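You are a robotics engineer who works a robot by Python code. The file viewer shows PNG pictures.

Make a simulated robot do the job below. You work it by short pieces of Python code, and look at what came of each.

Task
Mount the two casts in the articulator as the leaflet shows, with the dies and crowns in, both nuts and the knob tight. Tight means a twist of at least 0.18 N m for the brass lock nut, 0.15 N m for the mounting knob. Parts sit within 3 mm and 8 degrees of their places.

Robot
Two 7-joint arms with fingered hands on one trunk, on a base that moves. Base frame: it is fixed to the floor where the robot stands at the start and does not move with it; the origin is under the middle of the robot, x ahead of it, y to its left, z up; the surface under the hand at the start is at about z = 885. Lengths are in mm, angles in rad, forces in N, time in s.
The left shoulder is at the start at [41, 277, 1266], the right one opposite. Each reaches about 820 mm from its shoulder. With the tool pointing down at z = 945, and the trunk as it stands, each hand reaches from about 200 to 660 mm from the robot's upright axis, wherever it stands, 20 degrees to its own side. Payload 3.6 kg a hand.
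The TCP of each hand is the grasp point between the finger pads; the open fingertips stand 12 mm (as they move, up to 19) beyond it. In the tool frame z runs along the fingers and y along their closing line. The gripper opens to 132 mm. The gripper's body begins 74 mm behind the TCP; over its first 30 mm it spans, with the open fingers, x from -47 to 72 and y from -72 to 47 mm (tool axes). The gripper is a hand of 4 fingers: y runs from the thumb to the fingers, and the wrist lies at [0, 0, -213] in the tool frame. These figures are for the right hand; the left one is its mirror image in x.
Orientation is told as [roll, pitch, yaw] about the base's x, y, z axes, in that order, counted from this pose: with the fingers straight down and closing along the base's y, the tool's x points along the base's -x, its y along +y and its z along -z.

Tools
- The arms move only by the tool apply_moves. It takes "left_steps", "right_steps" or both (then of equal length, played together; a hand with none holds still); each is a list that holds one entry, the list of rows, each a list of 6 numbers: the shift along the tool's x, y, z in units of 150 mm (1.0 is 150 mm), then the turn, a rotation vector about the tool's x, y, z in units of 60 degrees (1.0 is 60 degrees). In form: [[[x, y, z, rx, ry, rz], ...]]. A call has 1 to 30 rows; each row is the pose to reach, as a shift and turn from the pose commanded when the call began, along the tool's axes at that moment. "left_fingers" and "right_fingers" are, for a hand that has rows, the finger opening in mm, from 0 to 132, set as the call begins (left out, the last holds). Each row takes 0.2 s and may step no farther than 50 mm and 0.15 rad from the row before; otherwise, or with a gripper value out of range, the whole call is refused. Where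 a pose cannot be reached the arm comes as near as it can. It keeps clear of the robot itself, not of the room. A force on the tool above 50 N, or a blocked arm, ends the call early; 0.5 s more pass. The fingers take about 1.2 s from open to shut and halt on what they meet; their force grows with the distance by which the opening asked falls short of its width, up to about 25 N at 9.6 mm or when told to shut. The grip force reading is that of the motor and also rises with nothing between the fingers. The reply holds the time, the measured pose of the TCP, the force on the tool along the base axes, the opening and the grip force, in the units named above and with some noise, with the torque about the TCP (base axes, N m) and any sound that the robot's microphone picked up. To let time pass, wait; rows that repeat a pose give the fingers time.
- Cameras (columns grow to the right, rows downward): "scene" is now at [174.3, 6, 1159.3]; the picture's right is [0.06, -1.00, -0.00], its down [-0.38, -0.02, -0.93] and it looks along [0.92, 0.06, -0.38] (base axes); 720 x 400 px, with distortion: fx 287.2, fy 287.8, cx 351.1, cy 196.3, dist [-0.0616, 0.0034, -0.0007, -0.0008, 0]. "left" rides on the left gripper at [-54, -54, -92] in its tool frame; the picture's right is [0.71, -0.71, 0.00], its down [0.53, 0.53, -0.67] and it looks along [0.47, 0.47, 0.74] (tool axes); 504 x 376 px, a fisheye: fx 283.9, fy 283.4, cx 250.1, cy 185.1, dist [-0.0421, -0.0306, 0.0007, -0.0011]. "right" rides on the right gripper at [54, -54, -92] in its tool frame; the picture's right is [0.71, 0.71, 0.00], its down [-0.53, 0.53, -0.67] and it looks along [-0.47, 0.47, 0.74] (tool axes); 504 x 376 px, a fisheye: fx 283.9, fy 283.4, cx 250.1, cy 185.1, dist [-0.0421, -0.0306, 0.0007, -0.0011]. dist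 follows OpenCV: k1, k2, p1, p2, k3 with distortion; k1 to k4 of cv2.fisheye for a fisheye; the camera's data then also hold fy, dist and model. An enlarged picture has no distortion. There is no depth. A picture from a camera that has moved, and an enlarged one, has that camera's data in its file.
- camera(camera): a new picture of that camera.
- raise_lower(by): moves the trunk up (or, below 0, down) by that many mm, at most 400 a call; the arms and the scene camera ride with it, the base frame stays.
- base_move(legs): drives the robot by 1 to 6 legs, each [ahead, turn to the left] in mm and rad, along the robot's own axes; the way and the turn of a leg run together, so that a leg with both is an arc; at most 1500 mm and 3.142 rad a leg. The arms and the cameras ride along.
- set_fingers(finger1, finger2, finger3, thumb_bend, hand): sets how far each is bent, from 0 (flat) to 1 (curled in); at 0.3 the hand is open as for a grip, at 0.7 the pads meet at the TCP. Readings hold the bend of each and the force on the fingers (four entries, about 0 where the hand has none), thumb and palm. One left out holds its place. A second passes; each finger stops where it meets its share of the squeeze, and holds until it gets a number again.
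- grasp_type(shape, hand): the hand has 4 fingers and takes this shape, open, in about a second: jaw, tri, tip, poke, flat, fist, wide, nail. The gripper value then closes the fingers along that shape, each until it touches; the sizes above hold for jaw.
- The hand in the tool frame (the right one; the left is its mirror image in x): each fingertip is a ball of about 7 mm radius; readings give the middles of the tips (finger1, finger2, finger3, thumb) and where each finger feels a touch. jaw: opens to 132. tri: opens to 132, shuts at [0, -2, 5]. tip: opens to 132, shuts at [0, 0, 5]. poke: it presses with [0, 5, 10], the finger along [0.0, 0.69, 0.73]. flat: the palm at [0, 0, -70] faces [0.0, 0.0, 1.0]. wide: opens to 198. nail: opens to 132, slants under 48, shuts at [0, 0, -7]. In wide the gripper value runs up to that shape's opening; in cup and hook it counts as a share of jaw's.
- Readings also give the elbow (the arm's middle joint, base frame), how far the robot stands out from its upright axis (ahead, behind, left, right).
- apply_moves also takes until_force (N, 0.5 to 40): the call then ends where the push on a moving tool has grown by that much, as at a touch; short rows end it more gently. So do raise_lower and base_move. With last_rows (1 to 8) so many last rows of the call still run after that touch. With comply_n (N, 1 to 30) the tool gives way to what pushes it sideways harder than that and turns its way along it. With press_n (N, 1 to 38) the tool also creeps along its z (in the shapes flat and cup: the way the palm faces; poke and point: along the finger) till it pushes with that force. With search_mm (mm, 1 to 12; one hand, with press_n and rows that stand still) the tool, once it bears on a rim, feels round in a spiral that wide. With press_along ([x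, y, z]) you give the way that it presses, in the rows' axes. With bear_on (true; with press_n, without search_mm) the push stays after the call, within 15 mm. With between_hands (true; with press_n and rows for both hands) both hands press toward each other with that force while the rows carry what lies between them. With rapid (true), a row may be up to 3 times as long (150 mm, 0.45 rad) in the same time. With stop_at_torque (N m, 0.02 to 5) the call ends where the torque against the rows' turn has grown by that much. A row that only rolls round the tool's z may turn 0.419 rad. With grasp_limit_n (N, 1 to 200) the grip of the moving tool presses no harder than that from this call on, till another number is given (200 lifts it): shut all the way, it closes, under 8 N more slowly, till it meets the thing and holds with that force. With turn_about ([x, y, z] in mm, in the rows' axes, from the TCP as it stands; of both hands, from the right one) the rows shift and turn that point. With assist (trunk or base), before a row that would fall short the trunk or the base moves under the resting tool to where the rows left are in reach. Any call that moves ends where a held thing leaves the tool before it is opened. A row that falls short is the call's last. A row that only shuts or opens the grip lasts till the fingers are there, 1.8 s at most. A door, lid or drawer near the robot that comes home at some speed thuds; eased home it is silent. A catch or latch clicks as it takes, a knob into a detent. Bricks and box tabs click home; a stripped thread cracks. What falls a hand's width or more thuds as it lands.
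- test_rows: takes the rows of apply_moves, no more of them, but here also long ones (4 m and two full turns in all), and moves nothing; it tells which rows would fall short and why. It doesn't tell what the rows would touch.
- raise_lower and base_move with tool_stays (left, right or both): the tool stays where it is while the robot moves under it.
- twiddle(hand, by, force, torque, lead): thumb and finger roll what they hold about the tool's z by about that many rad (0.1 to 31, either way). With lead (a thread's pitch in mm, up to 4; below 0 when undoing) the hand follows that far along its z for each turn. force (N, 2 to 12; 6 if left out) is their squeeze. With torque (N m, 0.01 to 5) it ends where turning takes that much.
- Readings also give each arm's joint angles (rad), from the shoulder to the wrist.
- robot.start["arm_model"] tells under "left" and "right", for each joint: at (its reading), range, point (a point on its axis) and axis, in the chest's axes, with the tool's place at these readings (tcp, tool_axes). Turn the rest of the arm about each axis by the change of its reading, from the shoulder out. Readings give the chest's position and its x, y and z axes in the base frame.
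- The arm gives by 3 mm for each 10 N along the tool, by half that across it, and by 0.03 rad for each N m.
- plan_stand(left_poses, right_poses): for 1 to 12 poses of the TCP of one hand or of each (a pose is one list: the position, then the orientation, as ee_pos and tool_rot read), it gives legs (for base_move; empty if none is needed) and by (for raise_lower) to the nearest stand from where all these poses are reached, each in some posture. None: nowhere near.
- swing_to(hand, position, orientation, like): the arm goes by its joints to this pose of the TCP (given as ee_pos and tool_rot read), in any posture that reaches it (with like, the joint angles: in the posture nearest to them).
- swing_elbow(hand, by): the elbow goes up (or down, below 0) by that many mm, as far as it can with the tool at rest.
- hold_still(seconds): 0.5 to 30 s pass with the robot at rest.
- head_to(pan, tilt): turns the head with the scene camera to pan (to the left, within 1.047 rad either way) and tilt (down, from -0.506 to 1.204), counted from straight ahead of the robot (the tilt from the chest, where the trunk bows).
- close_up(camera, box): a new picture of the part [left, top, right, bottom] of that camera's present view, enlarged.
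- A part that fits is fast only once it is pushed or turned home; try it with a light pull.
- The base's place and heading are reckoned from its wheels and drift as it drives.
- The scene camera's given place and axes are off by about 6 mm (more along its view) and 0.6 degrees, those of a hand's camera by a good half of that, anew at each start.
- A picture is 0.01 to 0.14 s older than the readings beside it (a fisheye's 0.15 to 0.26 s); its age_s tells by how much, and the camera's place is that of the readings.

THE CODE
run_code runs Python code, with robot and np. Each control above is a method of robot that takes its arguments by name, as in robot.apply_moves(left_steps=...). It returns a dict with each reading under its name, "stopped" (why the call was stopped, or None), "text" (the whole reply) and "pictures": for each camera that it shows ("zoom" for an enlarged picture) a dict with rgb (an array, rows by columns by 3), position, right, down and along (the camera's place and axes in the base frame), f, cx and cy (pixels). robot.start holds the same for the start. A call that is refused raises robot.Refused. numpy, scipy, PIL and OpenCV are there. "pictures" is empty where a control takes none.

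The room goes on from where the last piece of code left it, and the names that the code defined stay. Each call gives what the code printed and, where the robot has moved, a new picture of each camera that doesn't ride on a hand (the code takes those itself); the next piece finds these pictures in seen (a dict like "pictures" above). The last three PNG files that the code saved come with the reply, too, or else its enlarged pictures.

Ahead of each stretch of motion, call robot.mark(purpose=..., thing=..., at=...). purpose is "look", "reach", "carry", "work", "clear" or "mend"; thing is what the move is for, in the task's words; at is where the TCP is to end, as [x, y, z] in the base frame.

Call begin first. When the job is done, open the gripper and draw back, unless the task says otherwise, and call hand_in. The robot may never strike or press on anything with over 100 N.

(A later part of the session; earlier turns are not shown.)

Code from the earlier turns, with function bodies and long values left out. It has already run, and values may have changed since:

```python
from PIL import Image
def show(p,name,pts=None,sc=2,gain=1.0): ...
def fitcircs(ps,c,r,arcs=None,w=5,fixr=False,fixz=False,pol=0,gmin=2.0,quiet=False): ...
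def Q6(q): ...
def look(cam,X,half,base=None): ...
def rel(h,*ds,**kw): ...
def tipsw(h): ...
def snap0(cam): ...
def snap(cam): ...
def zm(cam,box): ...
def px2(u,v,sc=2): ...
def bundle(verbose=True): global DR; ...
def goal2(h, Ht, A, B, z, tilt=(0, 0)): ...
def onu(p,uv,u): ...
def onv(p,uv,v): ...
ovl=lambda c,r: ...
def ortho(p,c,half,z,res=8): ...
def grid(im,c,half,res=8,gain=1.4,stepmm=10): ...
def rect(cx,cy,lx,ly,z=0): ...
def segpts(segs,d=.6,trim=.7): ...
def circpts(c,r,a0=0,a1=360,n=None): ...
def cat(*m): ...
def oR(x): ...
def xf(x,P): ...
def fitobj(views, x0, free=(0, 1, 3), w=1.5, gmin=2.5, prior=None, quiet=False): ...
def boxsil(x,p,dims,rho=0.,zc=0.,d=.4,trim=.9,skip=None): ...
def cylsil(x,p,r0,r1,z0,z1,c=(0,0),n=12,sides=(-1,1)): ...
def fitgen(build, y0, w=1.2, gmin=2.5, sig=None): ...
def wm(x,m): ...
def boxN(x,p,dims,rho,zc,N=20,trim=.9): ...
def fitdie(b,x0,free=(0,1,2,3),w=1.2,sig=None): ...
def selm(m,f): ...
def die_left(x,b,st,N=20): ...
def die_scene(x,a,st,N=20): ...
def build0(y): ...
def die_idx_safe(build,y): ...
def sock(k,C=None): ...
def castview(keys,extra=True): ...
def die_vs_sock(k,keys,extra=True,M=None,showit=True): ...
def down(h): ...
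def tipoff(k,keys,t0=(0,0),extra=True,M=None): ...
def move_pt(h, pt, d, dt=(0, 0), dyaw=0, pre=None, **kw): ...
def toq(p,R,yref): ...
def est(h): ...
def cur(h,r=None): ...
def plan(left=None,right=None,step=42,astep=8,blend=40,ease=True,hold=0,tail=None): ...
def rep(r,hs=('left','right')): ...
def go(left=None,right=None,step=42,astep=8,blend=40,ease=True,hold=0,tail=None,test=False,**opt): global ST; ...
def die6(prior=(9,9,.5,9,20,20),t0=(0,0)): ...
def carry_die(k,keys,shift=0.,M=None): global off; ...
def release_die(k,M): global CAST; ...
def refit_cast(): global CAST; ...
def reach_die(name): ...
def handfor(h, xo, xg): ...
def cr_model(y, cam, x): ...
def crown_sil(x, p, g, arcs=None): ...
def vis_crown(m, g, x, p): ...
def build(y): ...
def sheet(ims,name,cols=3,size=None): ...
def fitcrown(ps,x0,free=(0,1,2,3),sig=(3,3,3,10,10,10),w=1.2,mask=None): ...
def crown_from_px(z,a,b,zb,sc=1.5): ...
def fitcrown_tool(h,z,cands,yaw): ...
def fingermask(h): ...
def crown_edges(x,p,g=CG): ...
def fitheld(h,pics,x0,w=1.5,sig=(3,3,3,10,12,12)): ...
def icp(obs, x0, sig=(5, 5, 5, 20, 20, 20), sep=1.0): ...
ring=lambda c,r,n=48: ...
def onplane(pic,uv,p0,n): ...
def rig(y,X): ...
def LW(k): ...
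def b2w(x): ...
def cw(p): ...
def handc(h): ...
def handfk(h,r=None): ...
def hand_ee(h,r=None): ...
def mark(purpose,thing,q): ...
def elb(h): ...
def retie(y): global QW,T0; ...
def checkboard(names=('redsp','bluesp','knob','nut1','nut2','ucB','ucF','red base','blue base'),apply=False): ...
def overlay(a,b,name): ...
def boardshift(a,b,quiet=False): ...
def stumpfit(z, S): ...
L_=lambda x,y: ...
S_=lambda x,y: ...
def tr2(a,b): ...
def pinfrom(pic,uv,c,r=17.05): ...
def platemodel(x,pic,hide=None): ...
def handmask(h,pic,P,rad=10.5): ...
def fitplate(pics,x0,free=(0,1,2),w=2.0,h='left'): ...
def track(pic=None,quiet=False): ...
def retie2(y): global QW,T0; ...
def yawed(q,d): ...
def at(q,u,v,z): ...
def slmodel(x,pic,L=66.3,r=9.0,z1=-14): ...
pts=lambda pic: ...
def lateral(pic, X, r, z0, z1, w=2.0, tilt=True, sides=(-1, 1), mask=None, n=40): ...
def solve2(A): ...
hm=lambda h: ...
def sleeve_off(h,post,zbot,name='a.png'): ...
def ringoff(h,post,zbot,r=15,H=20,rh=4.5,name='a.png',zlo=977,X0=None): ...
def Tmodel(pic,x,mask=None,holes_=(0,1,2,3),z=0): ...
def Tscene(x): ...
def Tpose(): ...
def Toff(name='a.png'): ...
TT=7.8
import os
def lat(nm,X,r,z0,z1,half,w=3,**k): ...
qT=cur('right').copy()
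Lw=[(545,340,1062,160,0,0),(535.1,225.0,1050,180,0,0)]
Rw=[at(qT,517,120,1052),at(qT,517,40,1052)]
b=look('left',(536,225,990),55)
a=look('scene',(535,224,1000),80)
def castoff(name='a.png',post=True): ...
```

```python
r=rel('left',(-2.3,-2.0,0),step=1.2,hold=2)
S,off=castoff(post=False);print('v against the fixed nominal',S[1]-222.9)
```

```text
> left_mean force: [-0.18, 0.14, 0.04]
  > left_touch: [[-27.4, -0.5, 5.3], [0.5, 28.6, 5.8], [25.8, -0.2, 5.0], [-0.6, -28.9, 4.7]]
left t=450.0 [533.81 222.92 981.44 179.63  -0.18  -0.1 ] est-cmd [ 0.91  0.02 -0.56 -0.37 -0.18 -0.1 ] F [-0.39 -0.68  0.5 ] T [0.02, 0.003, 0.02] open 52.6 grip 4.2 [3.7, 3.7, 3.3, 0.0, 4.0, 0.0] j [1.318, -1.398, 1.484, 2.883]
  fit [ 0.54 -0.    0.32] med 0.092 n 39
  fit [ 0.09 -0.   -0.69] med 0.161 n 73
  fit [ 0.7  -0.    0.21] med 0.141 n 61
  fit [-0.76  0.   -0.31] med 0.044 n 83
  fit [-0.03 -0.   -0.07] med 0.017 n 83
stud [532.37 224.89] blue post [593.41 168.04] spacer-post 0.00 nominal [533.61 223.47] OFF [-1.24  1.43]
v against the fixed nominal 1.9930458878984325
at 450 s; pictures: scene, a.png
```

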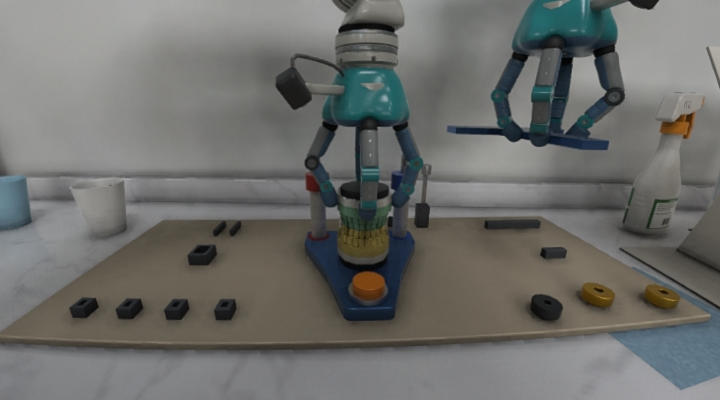

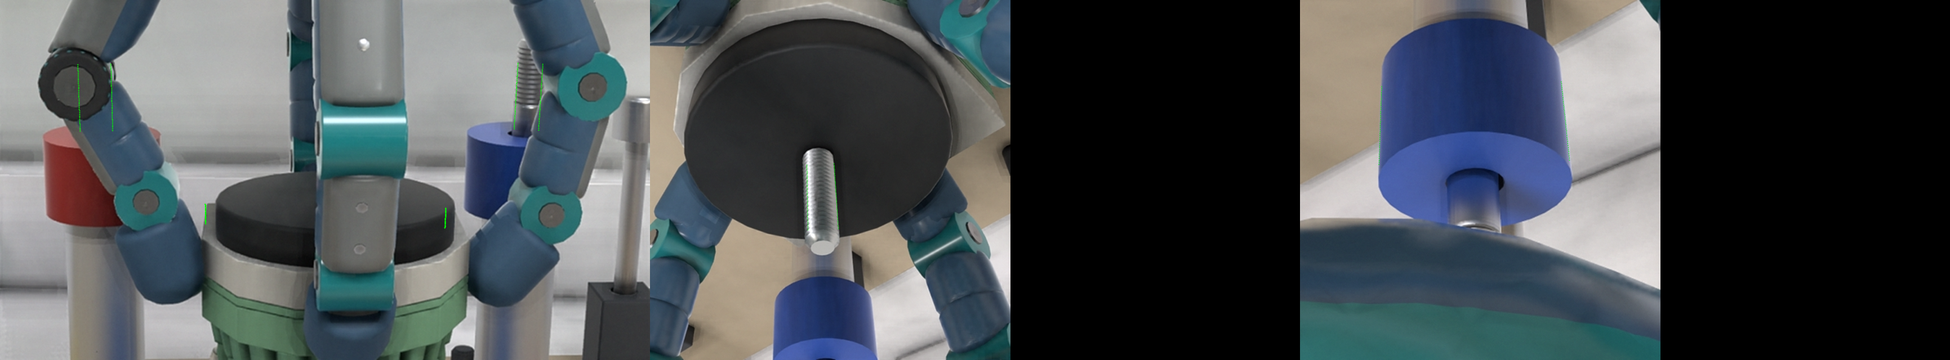

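```python
def castoff2(v0,name='a.png'):
    sc=snap('scene');bl=snap('left')
    zs=look('scene',(560,223,990),42,sc);b=look('left',(535,224,998),32,bl);bb=look('left',(594,168,990),26,bl)
    Xb=np.array([593.6,167.9,1000]);Xs=np.array([534.0,v0,1000])
    s1=lateral(zs,Xs,25.8,987.5,992,tilt=False,w=1.0);s2=lateral(b,Xs,2.9,995,1011,tilt=False,w=3);b2=lateral(bb,Xb,15,976,990,tilt=False,w=2.5)
    b1=(np.array([.22,.976]),-0.28)
    S=Xs[:2]+solve2([s1,s2]);B=Xb[:2]+solve2([b1,(b2[0],b2[1]-.11)]);nomi=np.array([B[0]+.2-60,222.9])
    print('stud',S,'blue post',B,'OFF',S-nomi)
    sheet([show(zs,None,sc=2,gain=1.5),show(b,None,sc=2,gain=1.3),show(bb,None,sc=2,gain=1.3)],name,cols=3,size=640);return S,S-nomi
S,off=castoff2(222.5)
if off[0]>0.35:
    r=rel('left',(-off[0]-.1,-off[1]*.7,0),step=1,hold=2)
    S,off=castoff2(222.7)
```

```text
fit [ 0.13 -0.    0.04] med 0.015 n 83
  fit [ 0.7  0.  -0.3] med 0.049 n 83
  fit [-0.03 -0.   -0.07] med 0.016 n 83
stud [534.99 222.53] blue post [593.74 167.58] OFF [ 1.04 -0.37]
  > left_mean force: [0.49, 0.14, 0.09]
  > left_touch: [[-28.0, -0.7, 5.3], [-0.8, 29.5, 5.0], [26.0, 0.4, 4.3], [-0.5, -29.6, 4.5]]
left t=451.5 [532.84 223.01 981.55 179.65  -0.22  -0.13] est-cmd [ 1.08 -0.14 -0.45 -0.35 -0.22 -0.13] F [ 1.79 -0.41  0.3 ] T [-0.016, -0.023, 0.0] open 52.5 grip 4.0 [3.6, 4.3, 3.1, 0.1, 4.1, 0.0] j [1.325, -1.4, 1.482, 2.889]
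  fit [-0.2  -0.    0.15] med 0.018 n 83
  fit [-0.06  0.   -0.26] med 0.037 n 83
  fit [ 0.33  0.   -0.07] med 0.015 n 83
stud [534.15 222.49] blue post [594.45 167.42] OFF [-0.51 -0.41]
at 451 s; pictures: scene, a.png
```

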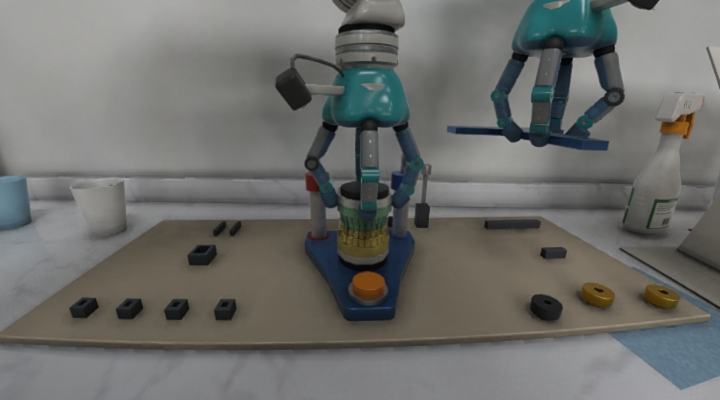

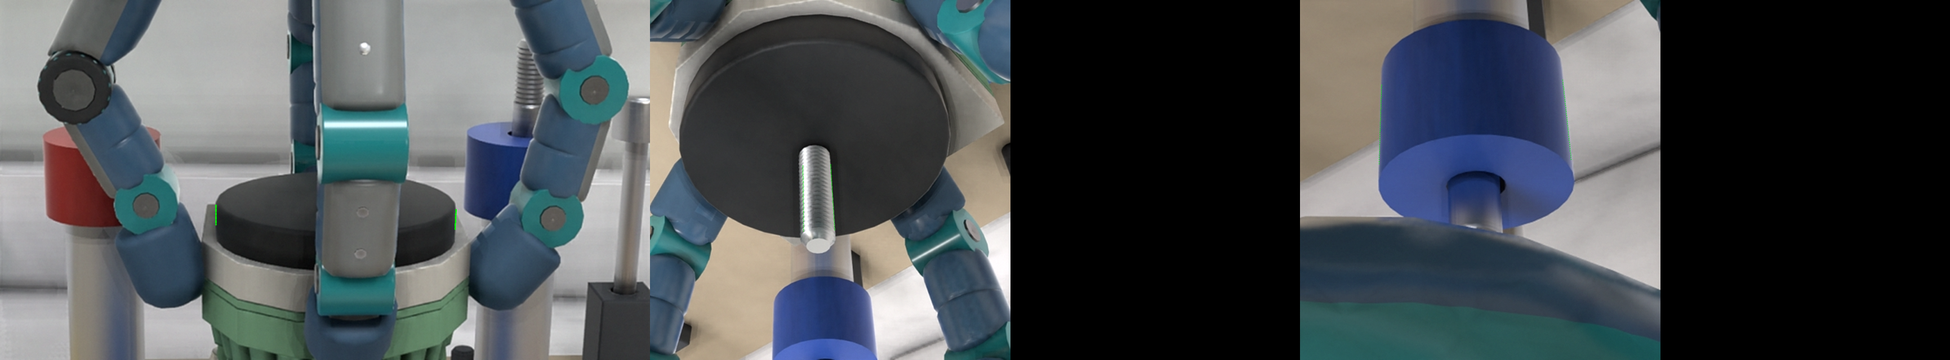

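```python
mark('clear','upper cast',(550,447,1065))
r=rel('left',(0.6,0,0),left_fingers=76,hold=2)
r=go(left=[(533.3,223,1052,180,0,0)],step=24,hold=1)
def castoff(v0,name='a.png'):
    sc=snap('scene');bl=snap('left')
    zs=look('scene',(560,223,990),42,sc);b=look('left',(535,224,998),32,bl);bb=look('left',(594,168,990),26,bl)
    Xr=np.array([593.9,277.9,1000]);Xb=np.array([593.6,167.9,1000]);Xs=np.array([534.5,v0,1000])
    r1=lateral(zs,Xr,3.8,995,1012,tilt=False,w=2);b1=lateral(zs,Xb,3.8,995,1012,tilt=False,w=2)
    s1=lateral(zs,Xs,25.8,987.5,992,tilt=False,w=1.2);vm=222.9+(r1[1]+b1[1])/2
    s2=lateral(b,Xs,2.9,995,1011,tilt=False,w=3);b3=lateral(bb,Xb,3.9,995,1001,tilt=False,w=2)
    S=Xs[:2]+solve2([s1,s2]);B=Xb[:2]+solve2([b1,b3]);nomi=np.array([B[0]+.2-60,vm+.25])
    print('stud',S,'blue post',B,'OFF',S-nomi)
    sheet([show(zs,None,sc=2,gain=1.5),show(b,None,sc=2,gain=1.3),show(bb,None,sc=2,gain=1.3)],name,cols=3,size=640);return S,S-nomi
S,off=castoff(222.6)
```

```text
> left_mean force: [-0.18, 0.03, 0.02]
left t=453.4 [532.67 222.48 982.19 179.65  -0.21  -0.14] est-cmd [ 0.31 -0.68  0.19 -0.35 -0.21 -0.14] F [ 0.67  0.82 -0.6 ] T [-0.039, -0.007, 0.01] open 75.8 grip 0.0 [0.1, 0.0, 0.0, 0.1, 0.1, 0.0] j [1.323, -1.398, 1.484, 2.889]
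left t=454.9 [ 533.13  220.56 1052.57  179.64   -0.23   -0.1 ] est-cmd [-0.17 -2.44  0.57 -0.36 -0.23 -0.1 ] F [ 1.53  0.56 -0.3 ] T [0.007, 0.021, -0.02] open 75.8 grip 0.1 [0.0, 0.1, 0.0, 0.0, 0.0, 0.0] j [1.264, -1.314, 1.592, 2.855]
  fit [-0.17 -0.   -0.38] med 0.068 n 83
  fit [-0.32  0.   -0.23] med 0.111 n 80
  fit [-0.43  0.    0.18] med 0.014 n 83
  fit [-0.81  0.   -0.24] med 0.058 n 81
  fit [-0.01  0.   -0.29] med 0.036 n 77
stud [533.68 222.24] blue post [594.09 167.45] OFF [-0.61 -0.66]
at 455 s; pictures: scene, a.png
```

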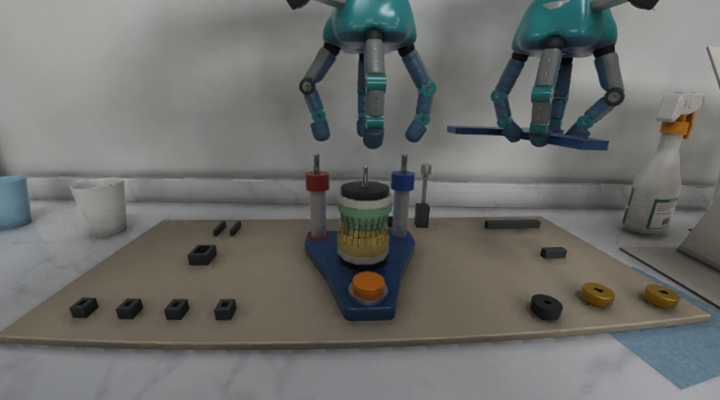

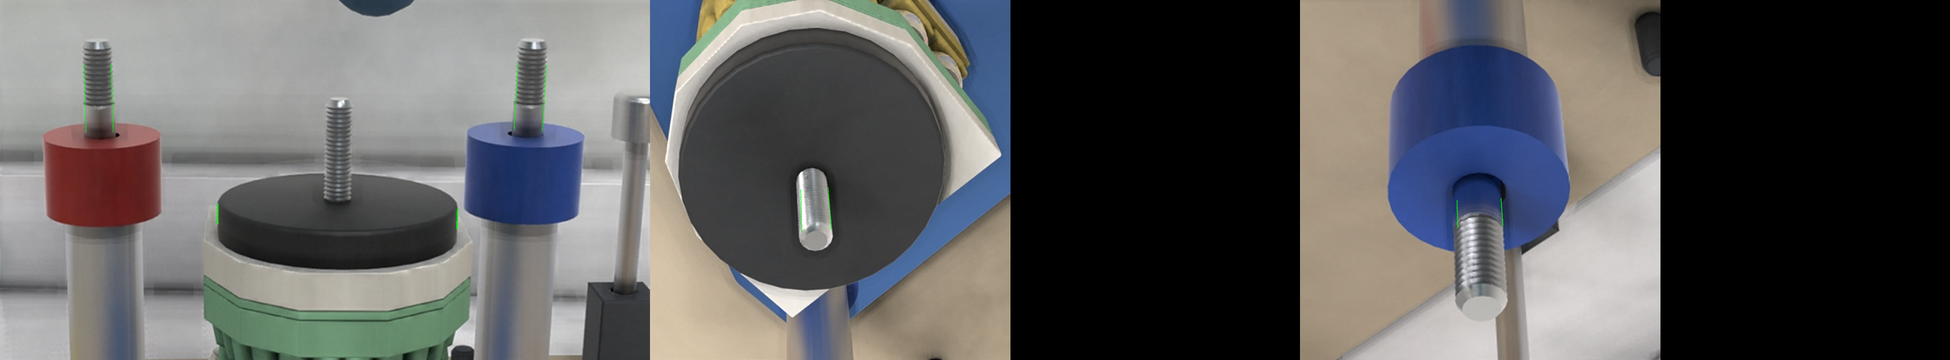

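```python
mark('carry','upper arm',(516.6,222.7,1008))
qh=Q6((516.8,223.2,1030,-45.9,0.35,0.1))
r=go(left=[(542,335,1075,160,0,0),(550,447,1092,134,0,0)],right=[at(qh,517,130,1052),at(qh,516.8,205,1046),qh],step=24,blend=20,left_fingers=132,hold=2)
def Toff(name='a.png'):
    sc=snap('scene');bl=snap('left');x0=Tpose();zt=x0[2]
    zs=look('scene',(560,223,zt-15),45,sc);l=look('left',(596,279,zt-12),30,bl);ls=look('left',(534,223,1000),32,bl)
    zr=look('scene',(594,278,zt-14),24,sc);zb=look('scene',(594,168,zt-14),24,sc)
    def wing(s): return cat(segpts([((-14.8,s*69.6,0),(-14.8,s*69.6,-TT)),((-14.8,s*69.6,0),(-18,s*55,0)),((-14.8,s*69.6,-TT),(-18,s*55,-TT)),((14.8,s*69.6,0),(14.8,s*55,0))],d=.3,trim=.8),*([circpts((0,55,0),4.7)] if s>0 else []))
    st=cat(segpts([((-140,11.7,0),(-140,11.7,-TT)),((-140,-11.7,0),(-140,-11.7,-TT)),((-140,-11.7,0),(-140,11.7,0)),((-140,-11.7,-TT),(-140,11.7,-TT))],d=.3,trim=.8),circpts((-126,0,0),3.9),circpts((-60,0,0),4.1))
    xs=fitobj([(zr,wing(1)),(zb,wing(-1)),(zs,st)],x0,free=(1,2,3,4,5),w=2)
    lw=cat(segpts([((-14.8,69.6,0),(-14.8,69.6,-TT)),((14.8,69.6,0),(14.8,69.6,-TT)),((-14.8,69.6,0),(14.8,69.6,0)),((-14.8,69.6,-TT),(14.8,69.6,-TT)),((14.8,69.6,0),(14.8,35,0)),((-14.8,69.6,0),(-20.7,43.5,0))],d=.4,trim=.8),circpts((0,55,0),4.7))
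    xl=xs.copy();xl[0]+=1.2;xl=fitobj([(l,lw)],xl,free=(0,2),w=3.5)
    Hl=xf(xs,[0,55,-TT])[0];Hr=xf(xs,[0,-55,-TT])[0];Hm=xf(xs,[-60,0,-TT])[0];Hll=xf(xl,[0,55,-TT])[0];Hml=xf(xl,[-60,0,-TT])[0]
    z1=min(1013,zt-TT-4)
    r1=lateral(zr,Hl,3.7,995,z1,tilt=False,w=2.5);r2=lateral(l,Hll,3.7,995.5,min(1012,zt-TT-11),tilt=False,w=2.5);b1=lateral(zb,Hr,3.7,995,z1,tilt=False,w=2.5)
    s1=lateral(zs,Hm,25.8,987.5,991.5,tilt=False,w=1.5);s2=lateral(ls,Hml,2.9,994,1000,tilt=False,w=2.5)
    d=solve2([r1,r2]);ds=solve2([s1,s2]);print('red post - hole',d,'blue lateral %.2f'%b1[1],'| stud - hole',ds,'| T',xs)
    sheet([show(zs,None,sc=2,gain=1.5),show(l,None,sc=2,gain=1.3),show(ls,None,sc=2,gain=1.3)],name,cols=3,size=640)
    return d,ds,xs
res=Toff()
```

```text
> left_mean force: [0.19, 0.07, 0.14]
  > right_mean force: [0.21, -0.29, -2.03]
  > right_touch: [[23.3, -0.9, 4.4], [-0.7, 26.7, 3.8], [-24.8, 0.5, 4.3], [-0.6, -21.8, 3.4]]
left t=458.0 [ 550.12  446.94 1092.52  133.96   -0.19    0.03] est-cmd [ 0.12 -0.06  0.52 -0.04 -0.19  0.03] F [ 0.77 -0.38 -0.2 ] T [-0.01, -0.002, -0.02] open 130.9 grip 0.1 [0.0, 0.1, 0.0, 0.0, 0.0, 0.1] j [1.641, -1.3, 1.716, 1.829]
right t=458.0 [ 517.52  224.06 1031.28  -45.59    0.33    0.1 ] est-cmd [ 0.72  0.86  1.28  0.31 -0.02  0.  ] F [-0.89 -0.76 -1.8 ] T [-0.013, 0.079, 0.01] open 41.2 grip 20.3 [21.5, 18.3, 19.5, 0.0, 20.3, 0.1] j [1.447, 2.162, -1.244, 0.36]
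  fit [ 592.96  223.42 1031.22   -0.07    0.05    0.06] med 0.043 mm n 656
  fit [ 595.42  223.42 1029.79   -0.07    0.05    0.06] med 0.086 mm n 347
  fit [-0.71 -0.   -0.19] med 0.071 n 80
  fit [-0.16  0.    0.23] med 0.029 n 80
  fit [-0.75  0.   -0.11] med 0.094 n 78
  fit [ 0.04 -0.    1.14] med 0.074 n 83
  fit [-0.46  0.    0.  ] med 0.025 n 83
red post - hole [-0.02 -0.71] blue lateral -0.75 | stud - hole [-0.46  0.08] | T [ 592.96  223.42 1031.22   -0.07    0.05    0.06]
at 458 s; pictures: scene, a.png
```

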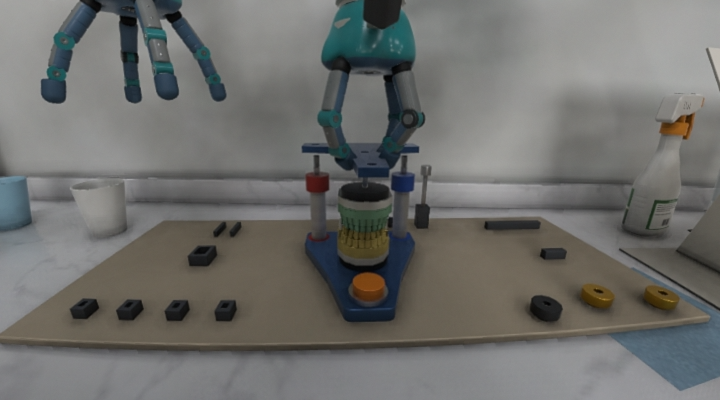

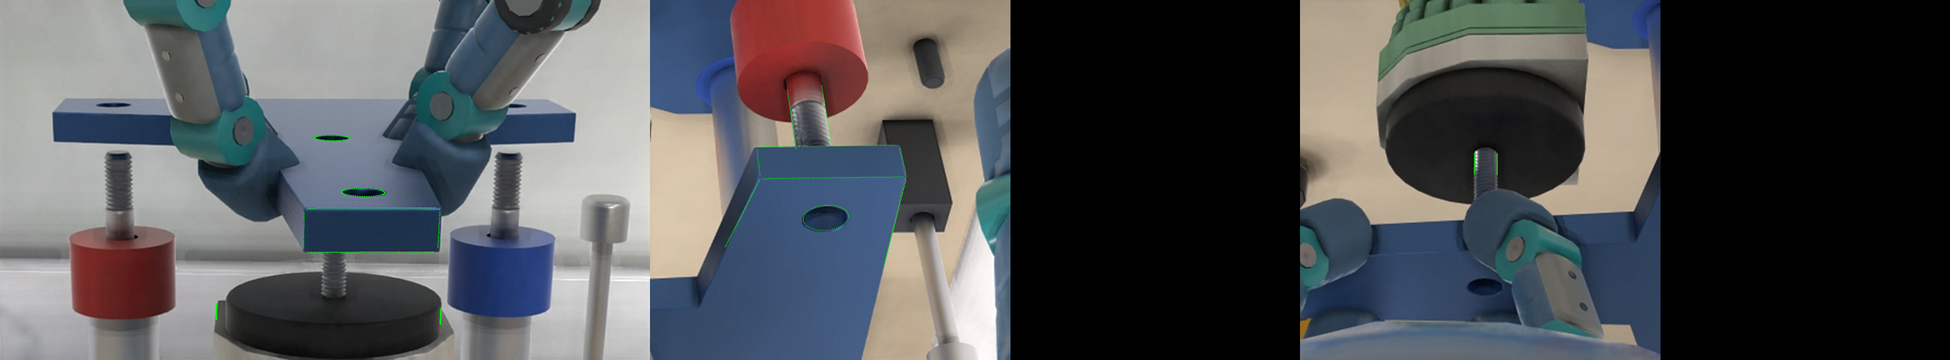

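```python
r=rel('right',(-0.2,-0.8,-3.5,-0.1,0,0),step=2,tail=[1.5,1.5,1.5,1.5,1.5,2,2,2.5,2.5,2.5],until_force=4)
print(Tpose())
sc=snap('scene');zs=look('scene',(560,223,1000),45,sc);l=look('left',(560,245,1000),50)
sheet([show(zs,None,sc=2,gain=1.5),show(l,None,sc=2,gain=1.3)],'a.png',cols=2,size=900)
```

```text
> right_touch: [[22.5, -1.4, 3.8], [-0.8, 27.0, 4.2], [-25.7, 0.7, 4.2], [0.4, -21.9, 3.7]]
right t=460.9 [ 516.88  222.16 1009.46  -45.66    0.37    0.02] est-cmd [ 0.28 -0.24  1.96  0.34  0.02 -0.08] F [ 1.1  -0.52 -1.1 ] T [0.072, -0.008, -0.04] open 41.3 grip 20.2 [21.8, 18.2, 19.7, 0.1, 20.1, 0.1] j [1.47, 2.128, -1.204, 0.38]
[ 592.31  221.9  1008.94   -0.06    0.73    0.43]
at 461 s; pictures: scene, a.png
```

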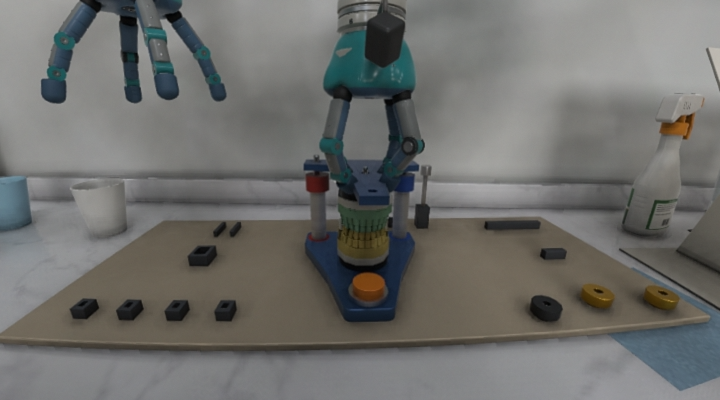

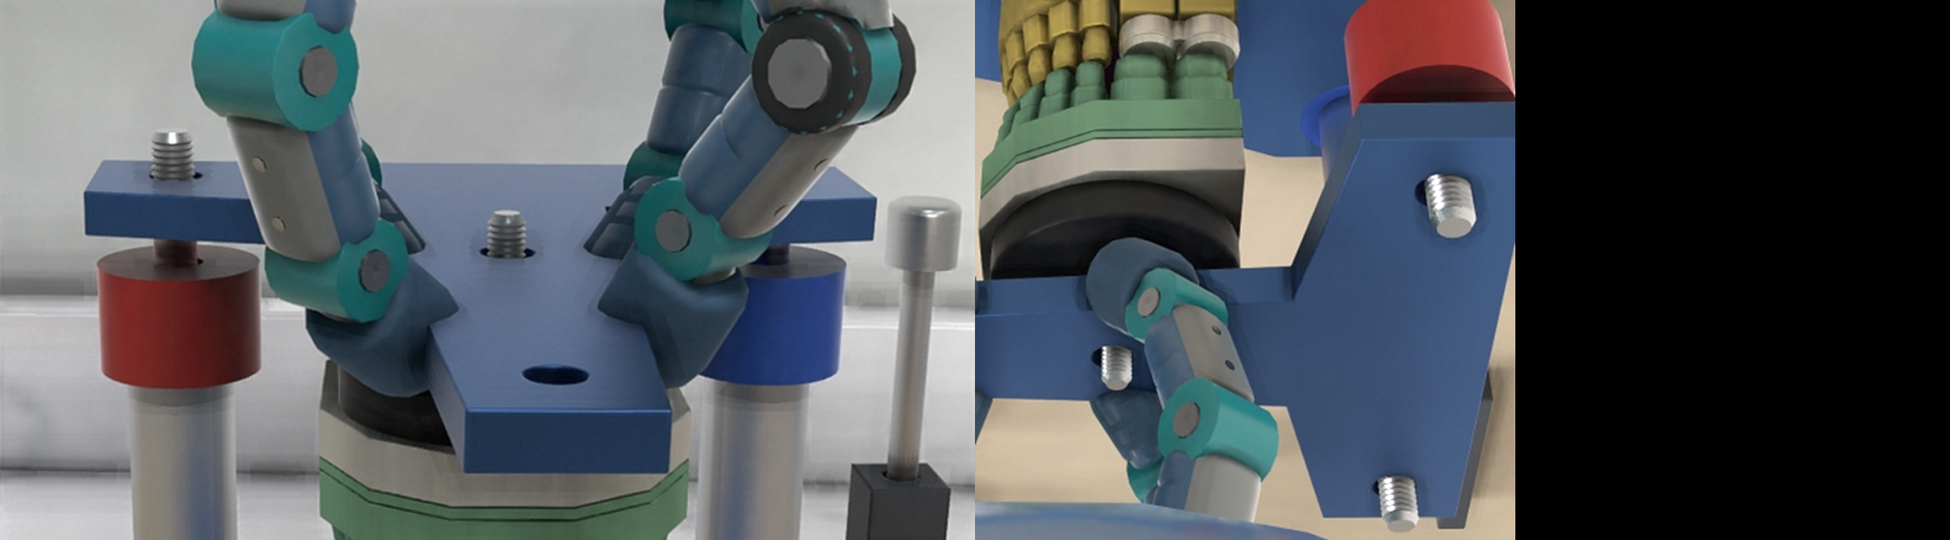

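```python
r=rel('right',(0.3,0.1,-2.8),step=1.4,until_force=4)
mark('clear','upper arm',(517,222,1045))
r=rel('right',(0,0,0),right_fingers=66,hold=2)
print(tipsw('right'))
sc=snap('scene');zs=look('scene',(560,223,1000),45,sc);l=look('left',(560,245,1000),50)
sheet([show(zs,None,sc=2,gain=1.5),show(l,None,sc=2,gain=1.3)],'a.png',cols=2,size=900)
```

```text
> right_touch: [[22.2, -0.9, 4.1], [-0.1, 26.7, 4.3], [-24.9, 1.0, 3.9], [0.0, -22.1, 4.5]]
right t=462.2 [ 517.86  221.69 1005.68  -45.63    0.33    0.17] est-cmd [ 0.96 -0.81  0.98  0.37 -0.02  0.07] F [ 0.26 -0.36 -1.7 ] T [-0.035, 0.085, -0.02] open 41.2 grip 20.0 [21.7, 19.0, 19.4, 0.0, 20.3, 0.1] j [1.466, 2.124, -1.203, 0.379]
  > right_mean force: [0.07, 0.1, -0.52]
right t=463.7 [ 516.85  222.13 1005.63  -45.63    0.39    0.01] est-cmd [-0.05 -0.37  0.93  0.37  0.04 -0.09] F [0.66 0.31 0.  ] T [0.03, 0.005, 0.03] open 66.1 grip 0.1 [0.0, 0.0, 0.0, 0.1, 0.0, 0.1] j [1.471, 2.121, -1.199, 0.384]
[[ 488.74  251.04 1000.93]
 [ 545.44  249.85 1001.62]
 [ 544.54  193.57 1001.13]
 [ 488.62  195.11 1000.25]]
at 464 s; pictures: scene, a.png
```

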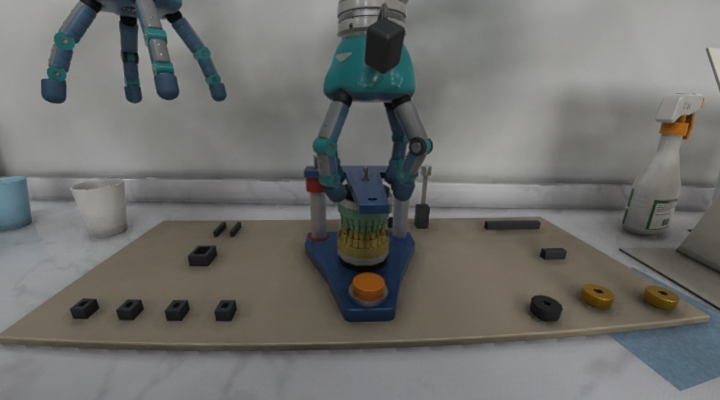

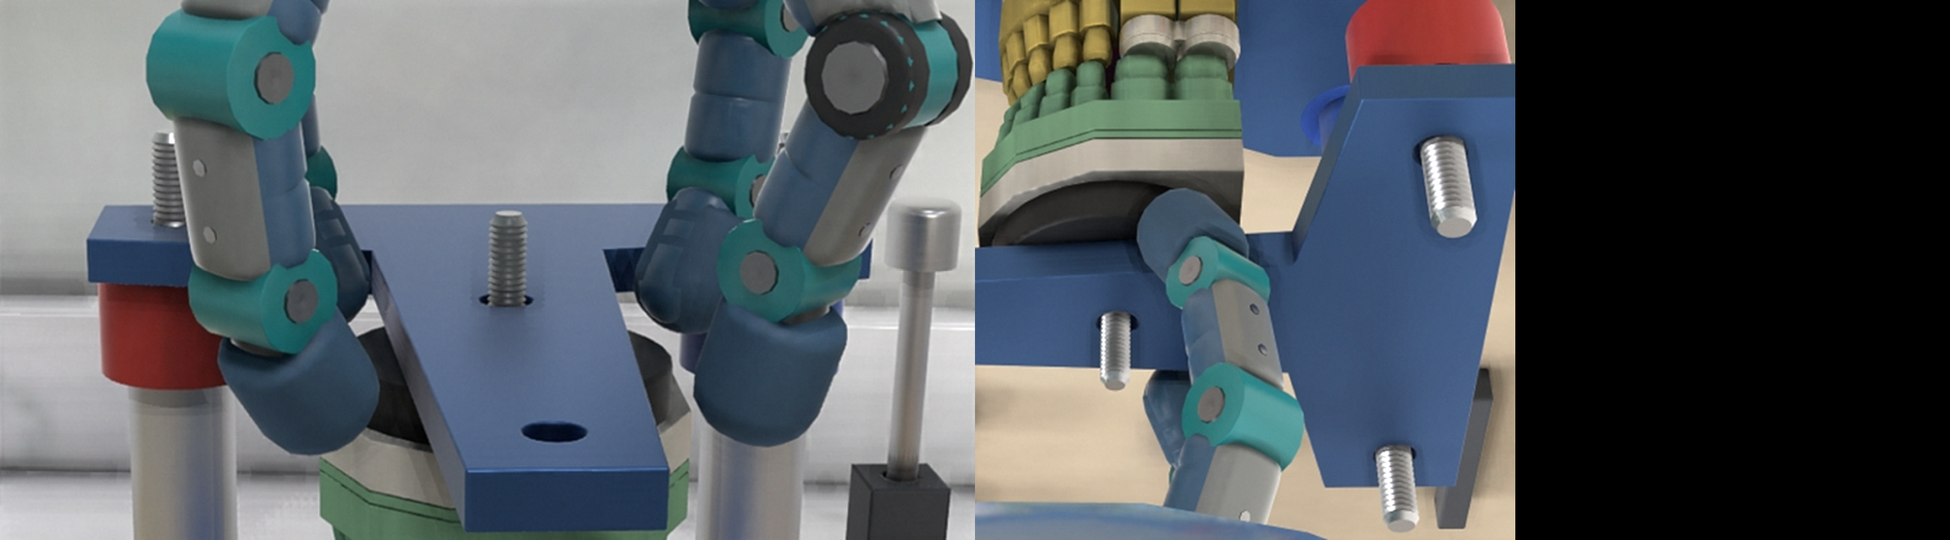

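```python
print(os.getcwd())
for f in ['leaf.png']+['l%d.png'%i for i in range(1,9)]: print(f,Image.open(f).size)
Image.open('leaf.png').save('b.png')
sc=snap('scene');track(sc)
ims=[show(look('scene',X,26,sc),None,sc=1,gain=1.7) for X in ((444.5,59.8,902),(455.5,-7.5,902),(448.4,-78.7,902))]
sheet(ims,'a.png',cols=2,size=900)
```

```text
/workdir/runs/start0
leaf.png (720, 399)
l1.png (720, 399)
l2.png (720, 399)
l3.png (720, 399)
l4.png (720, 399)
l5.png (720, 399)
l6.png (720, 399)
l7.png (720, 399)
l8.png (720, 399)
board step [-0.18  0.06 -0.03] 12 total [21.63 -7.94] 3.62 deg
at 464 s; pictures: b.png, a.png
```

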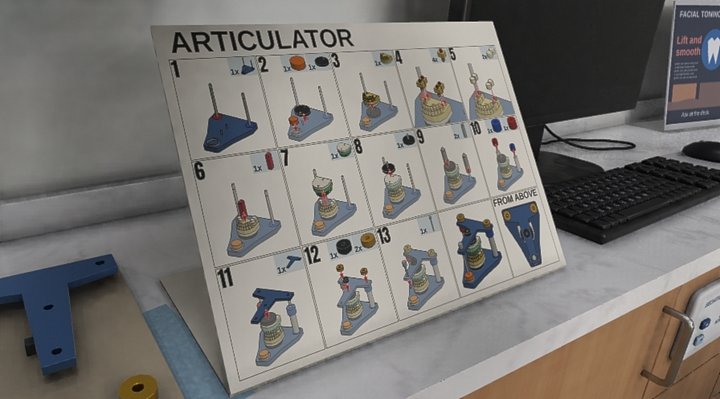

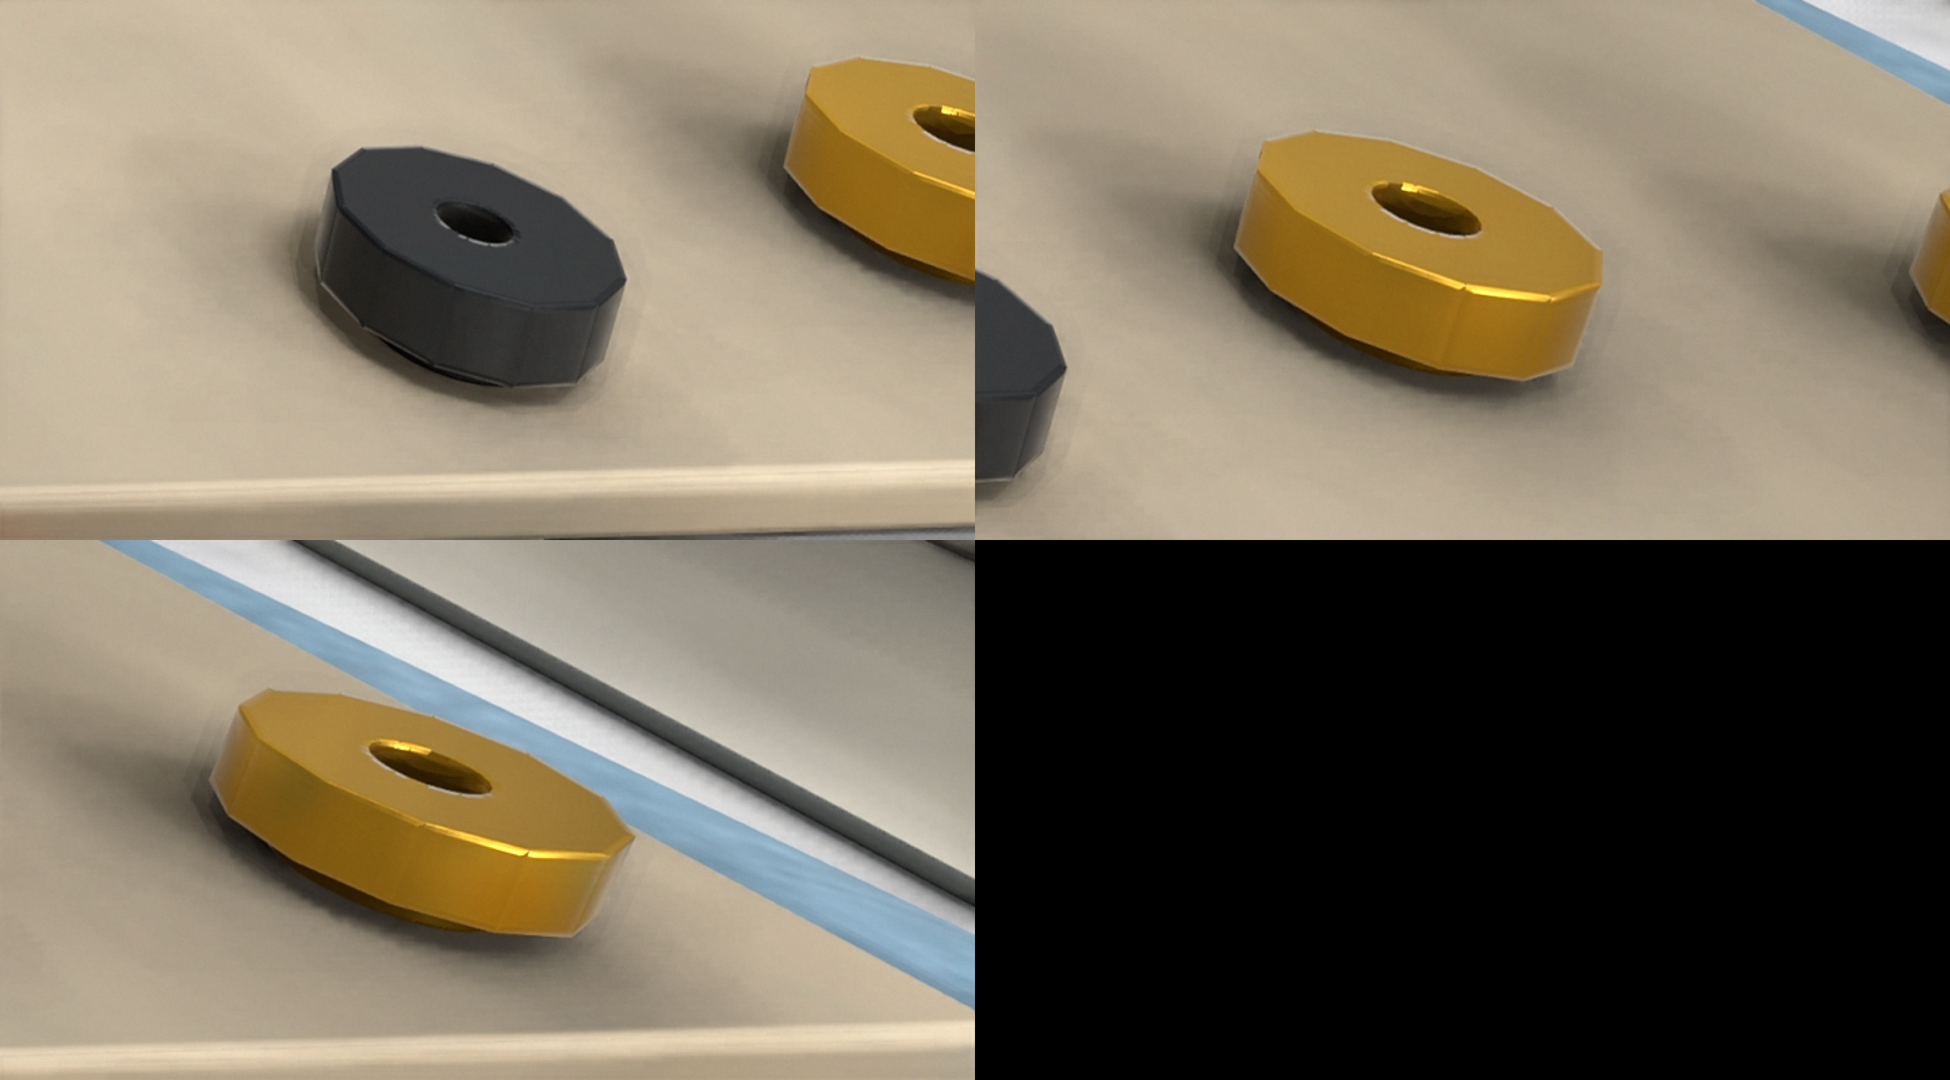

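```python
sheet([np.array(Image.open('l%d.png'%i).convert('RGB')) for i in (5,6,7,8)],'b.png',cols=2,size=960)
ims=[]
for nm,X,rh in (('knob',(444,58,907.5),3.3),('nut1',(456,-6,907.5),4.3),('nut2',(450,-76,907.5),4.3)):
    z=look('scene',X,24,sc);im=show(z,None,sc=1,gain=1.7);ims.append((z,im))
Z=[z for z,_ in ims]
print([z['rgb'].shape for z in Z]);sheet([i for _,i in ims],'a.png',cols=2,size=720)
```

```text
[(399, 720, 3), (399, 720, 3), (399, 720, 3)]
at 464 s; pictures: b.png, a.png
```

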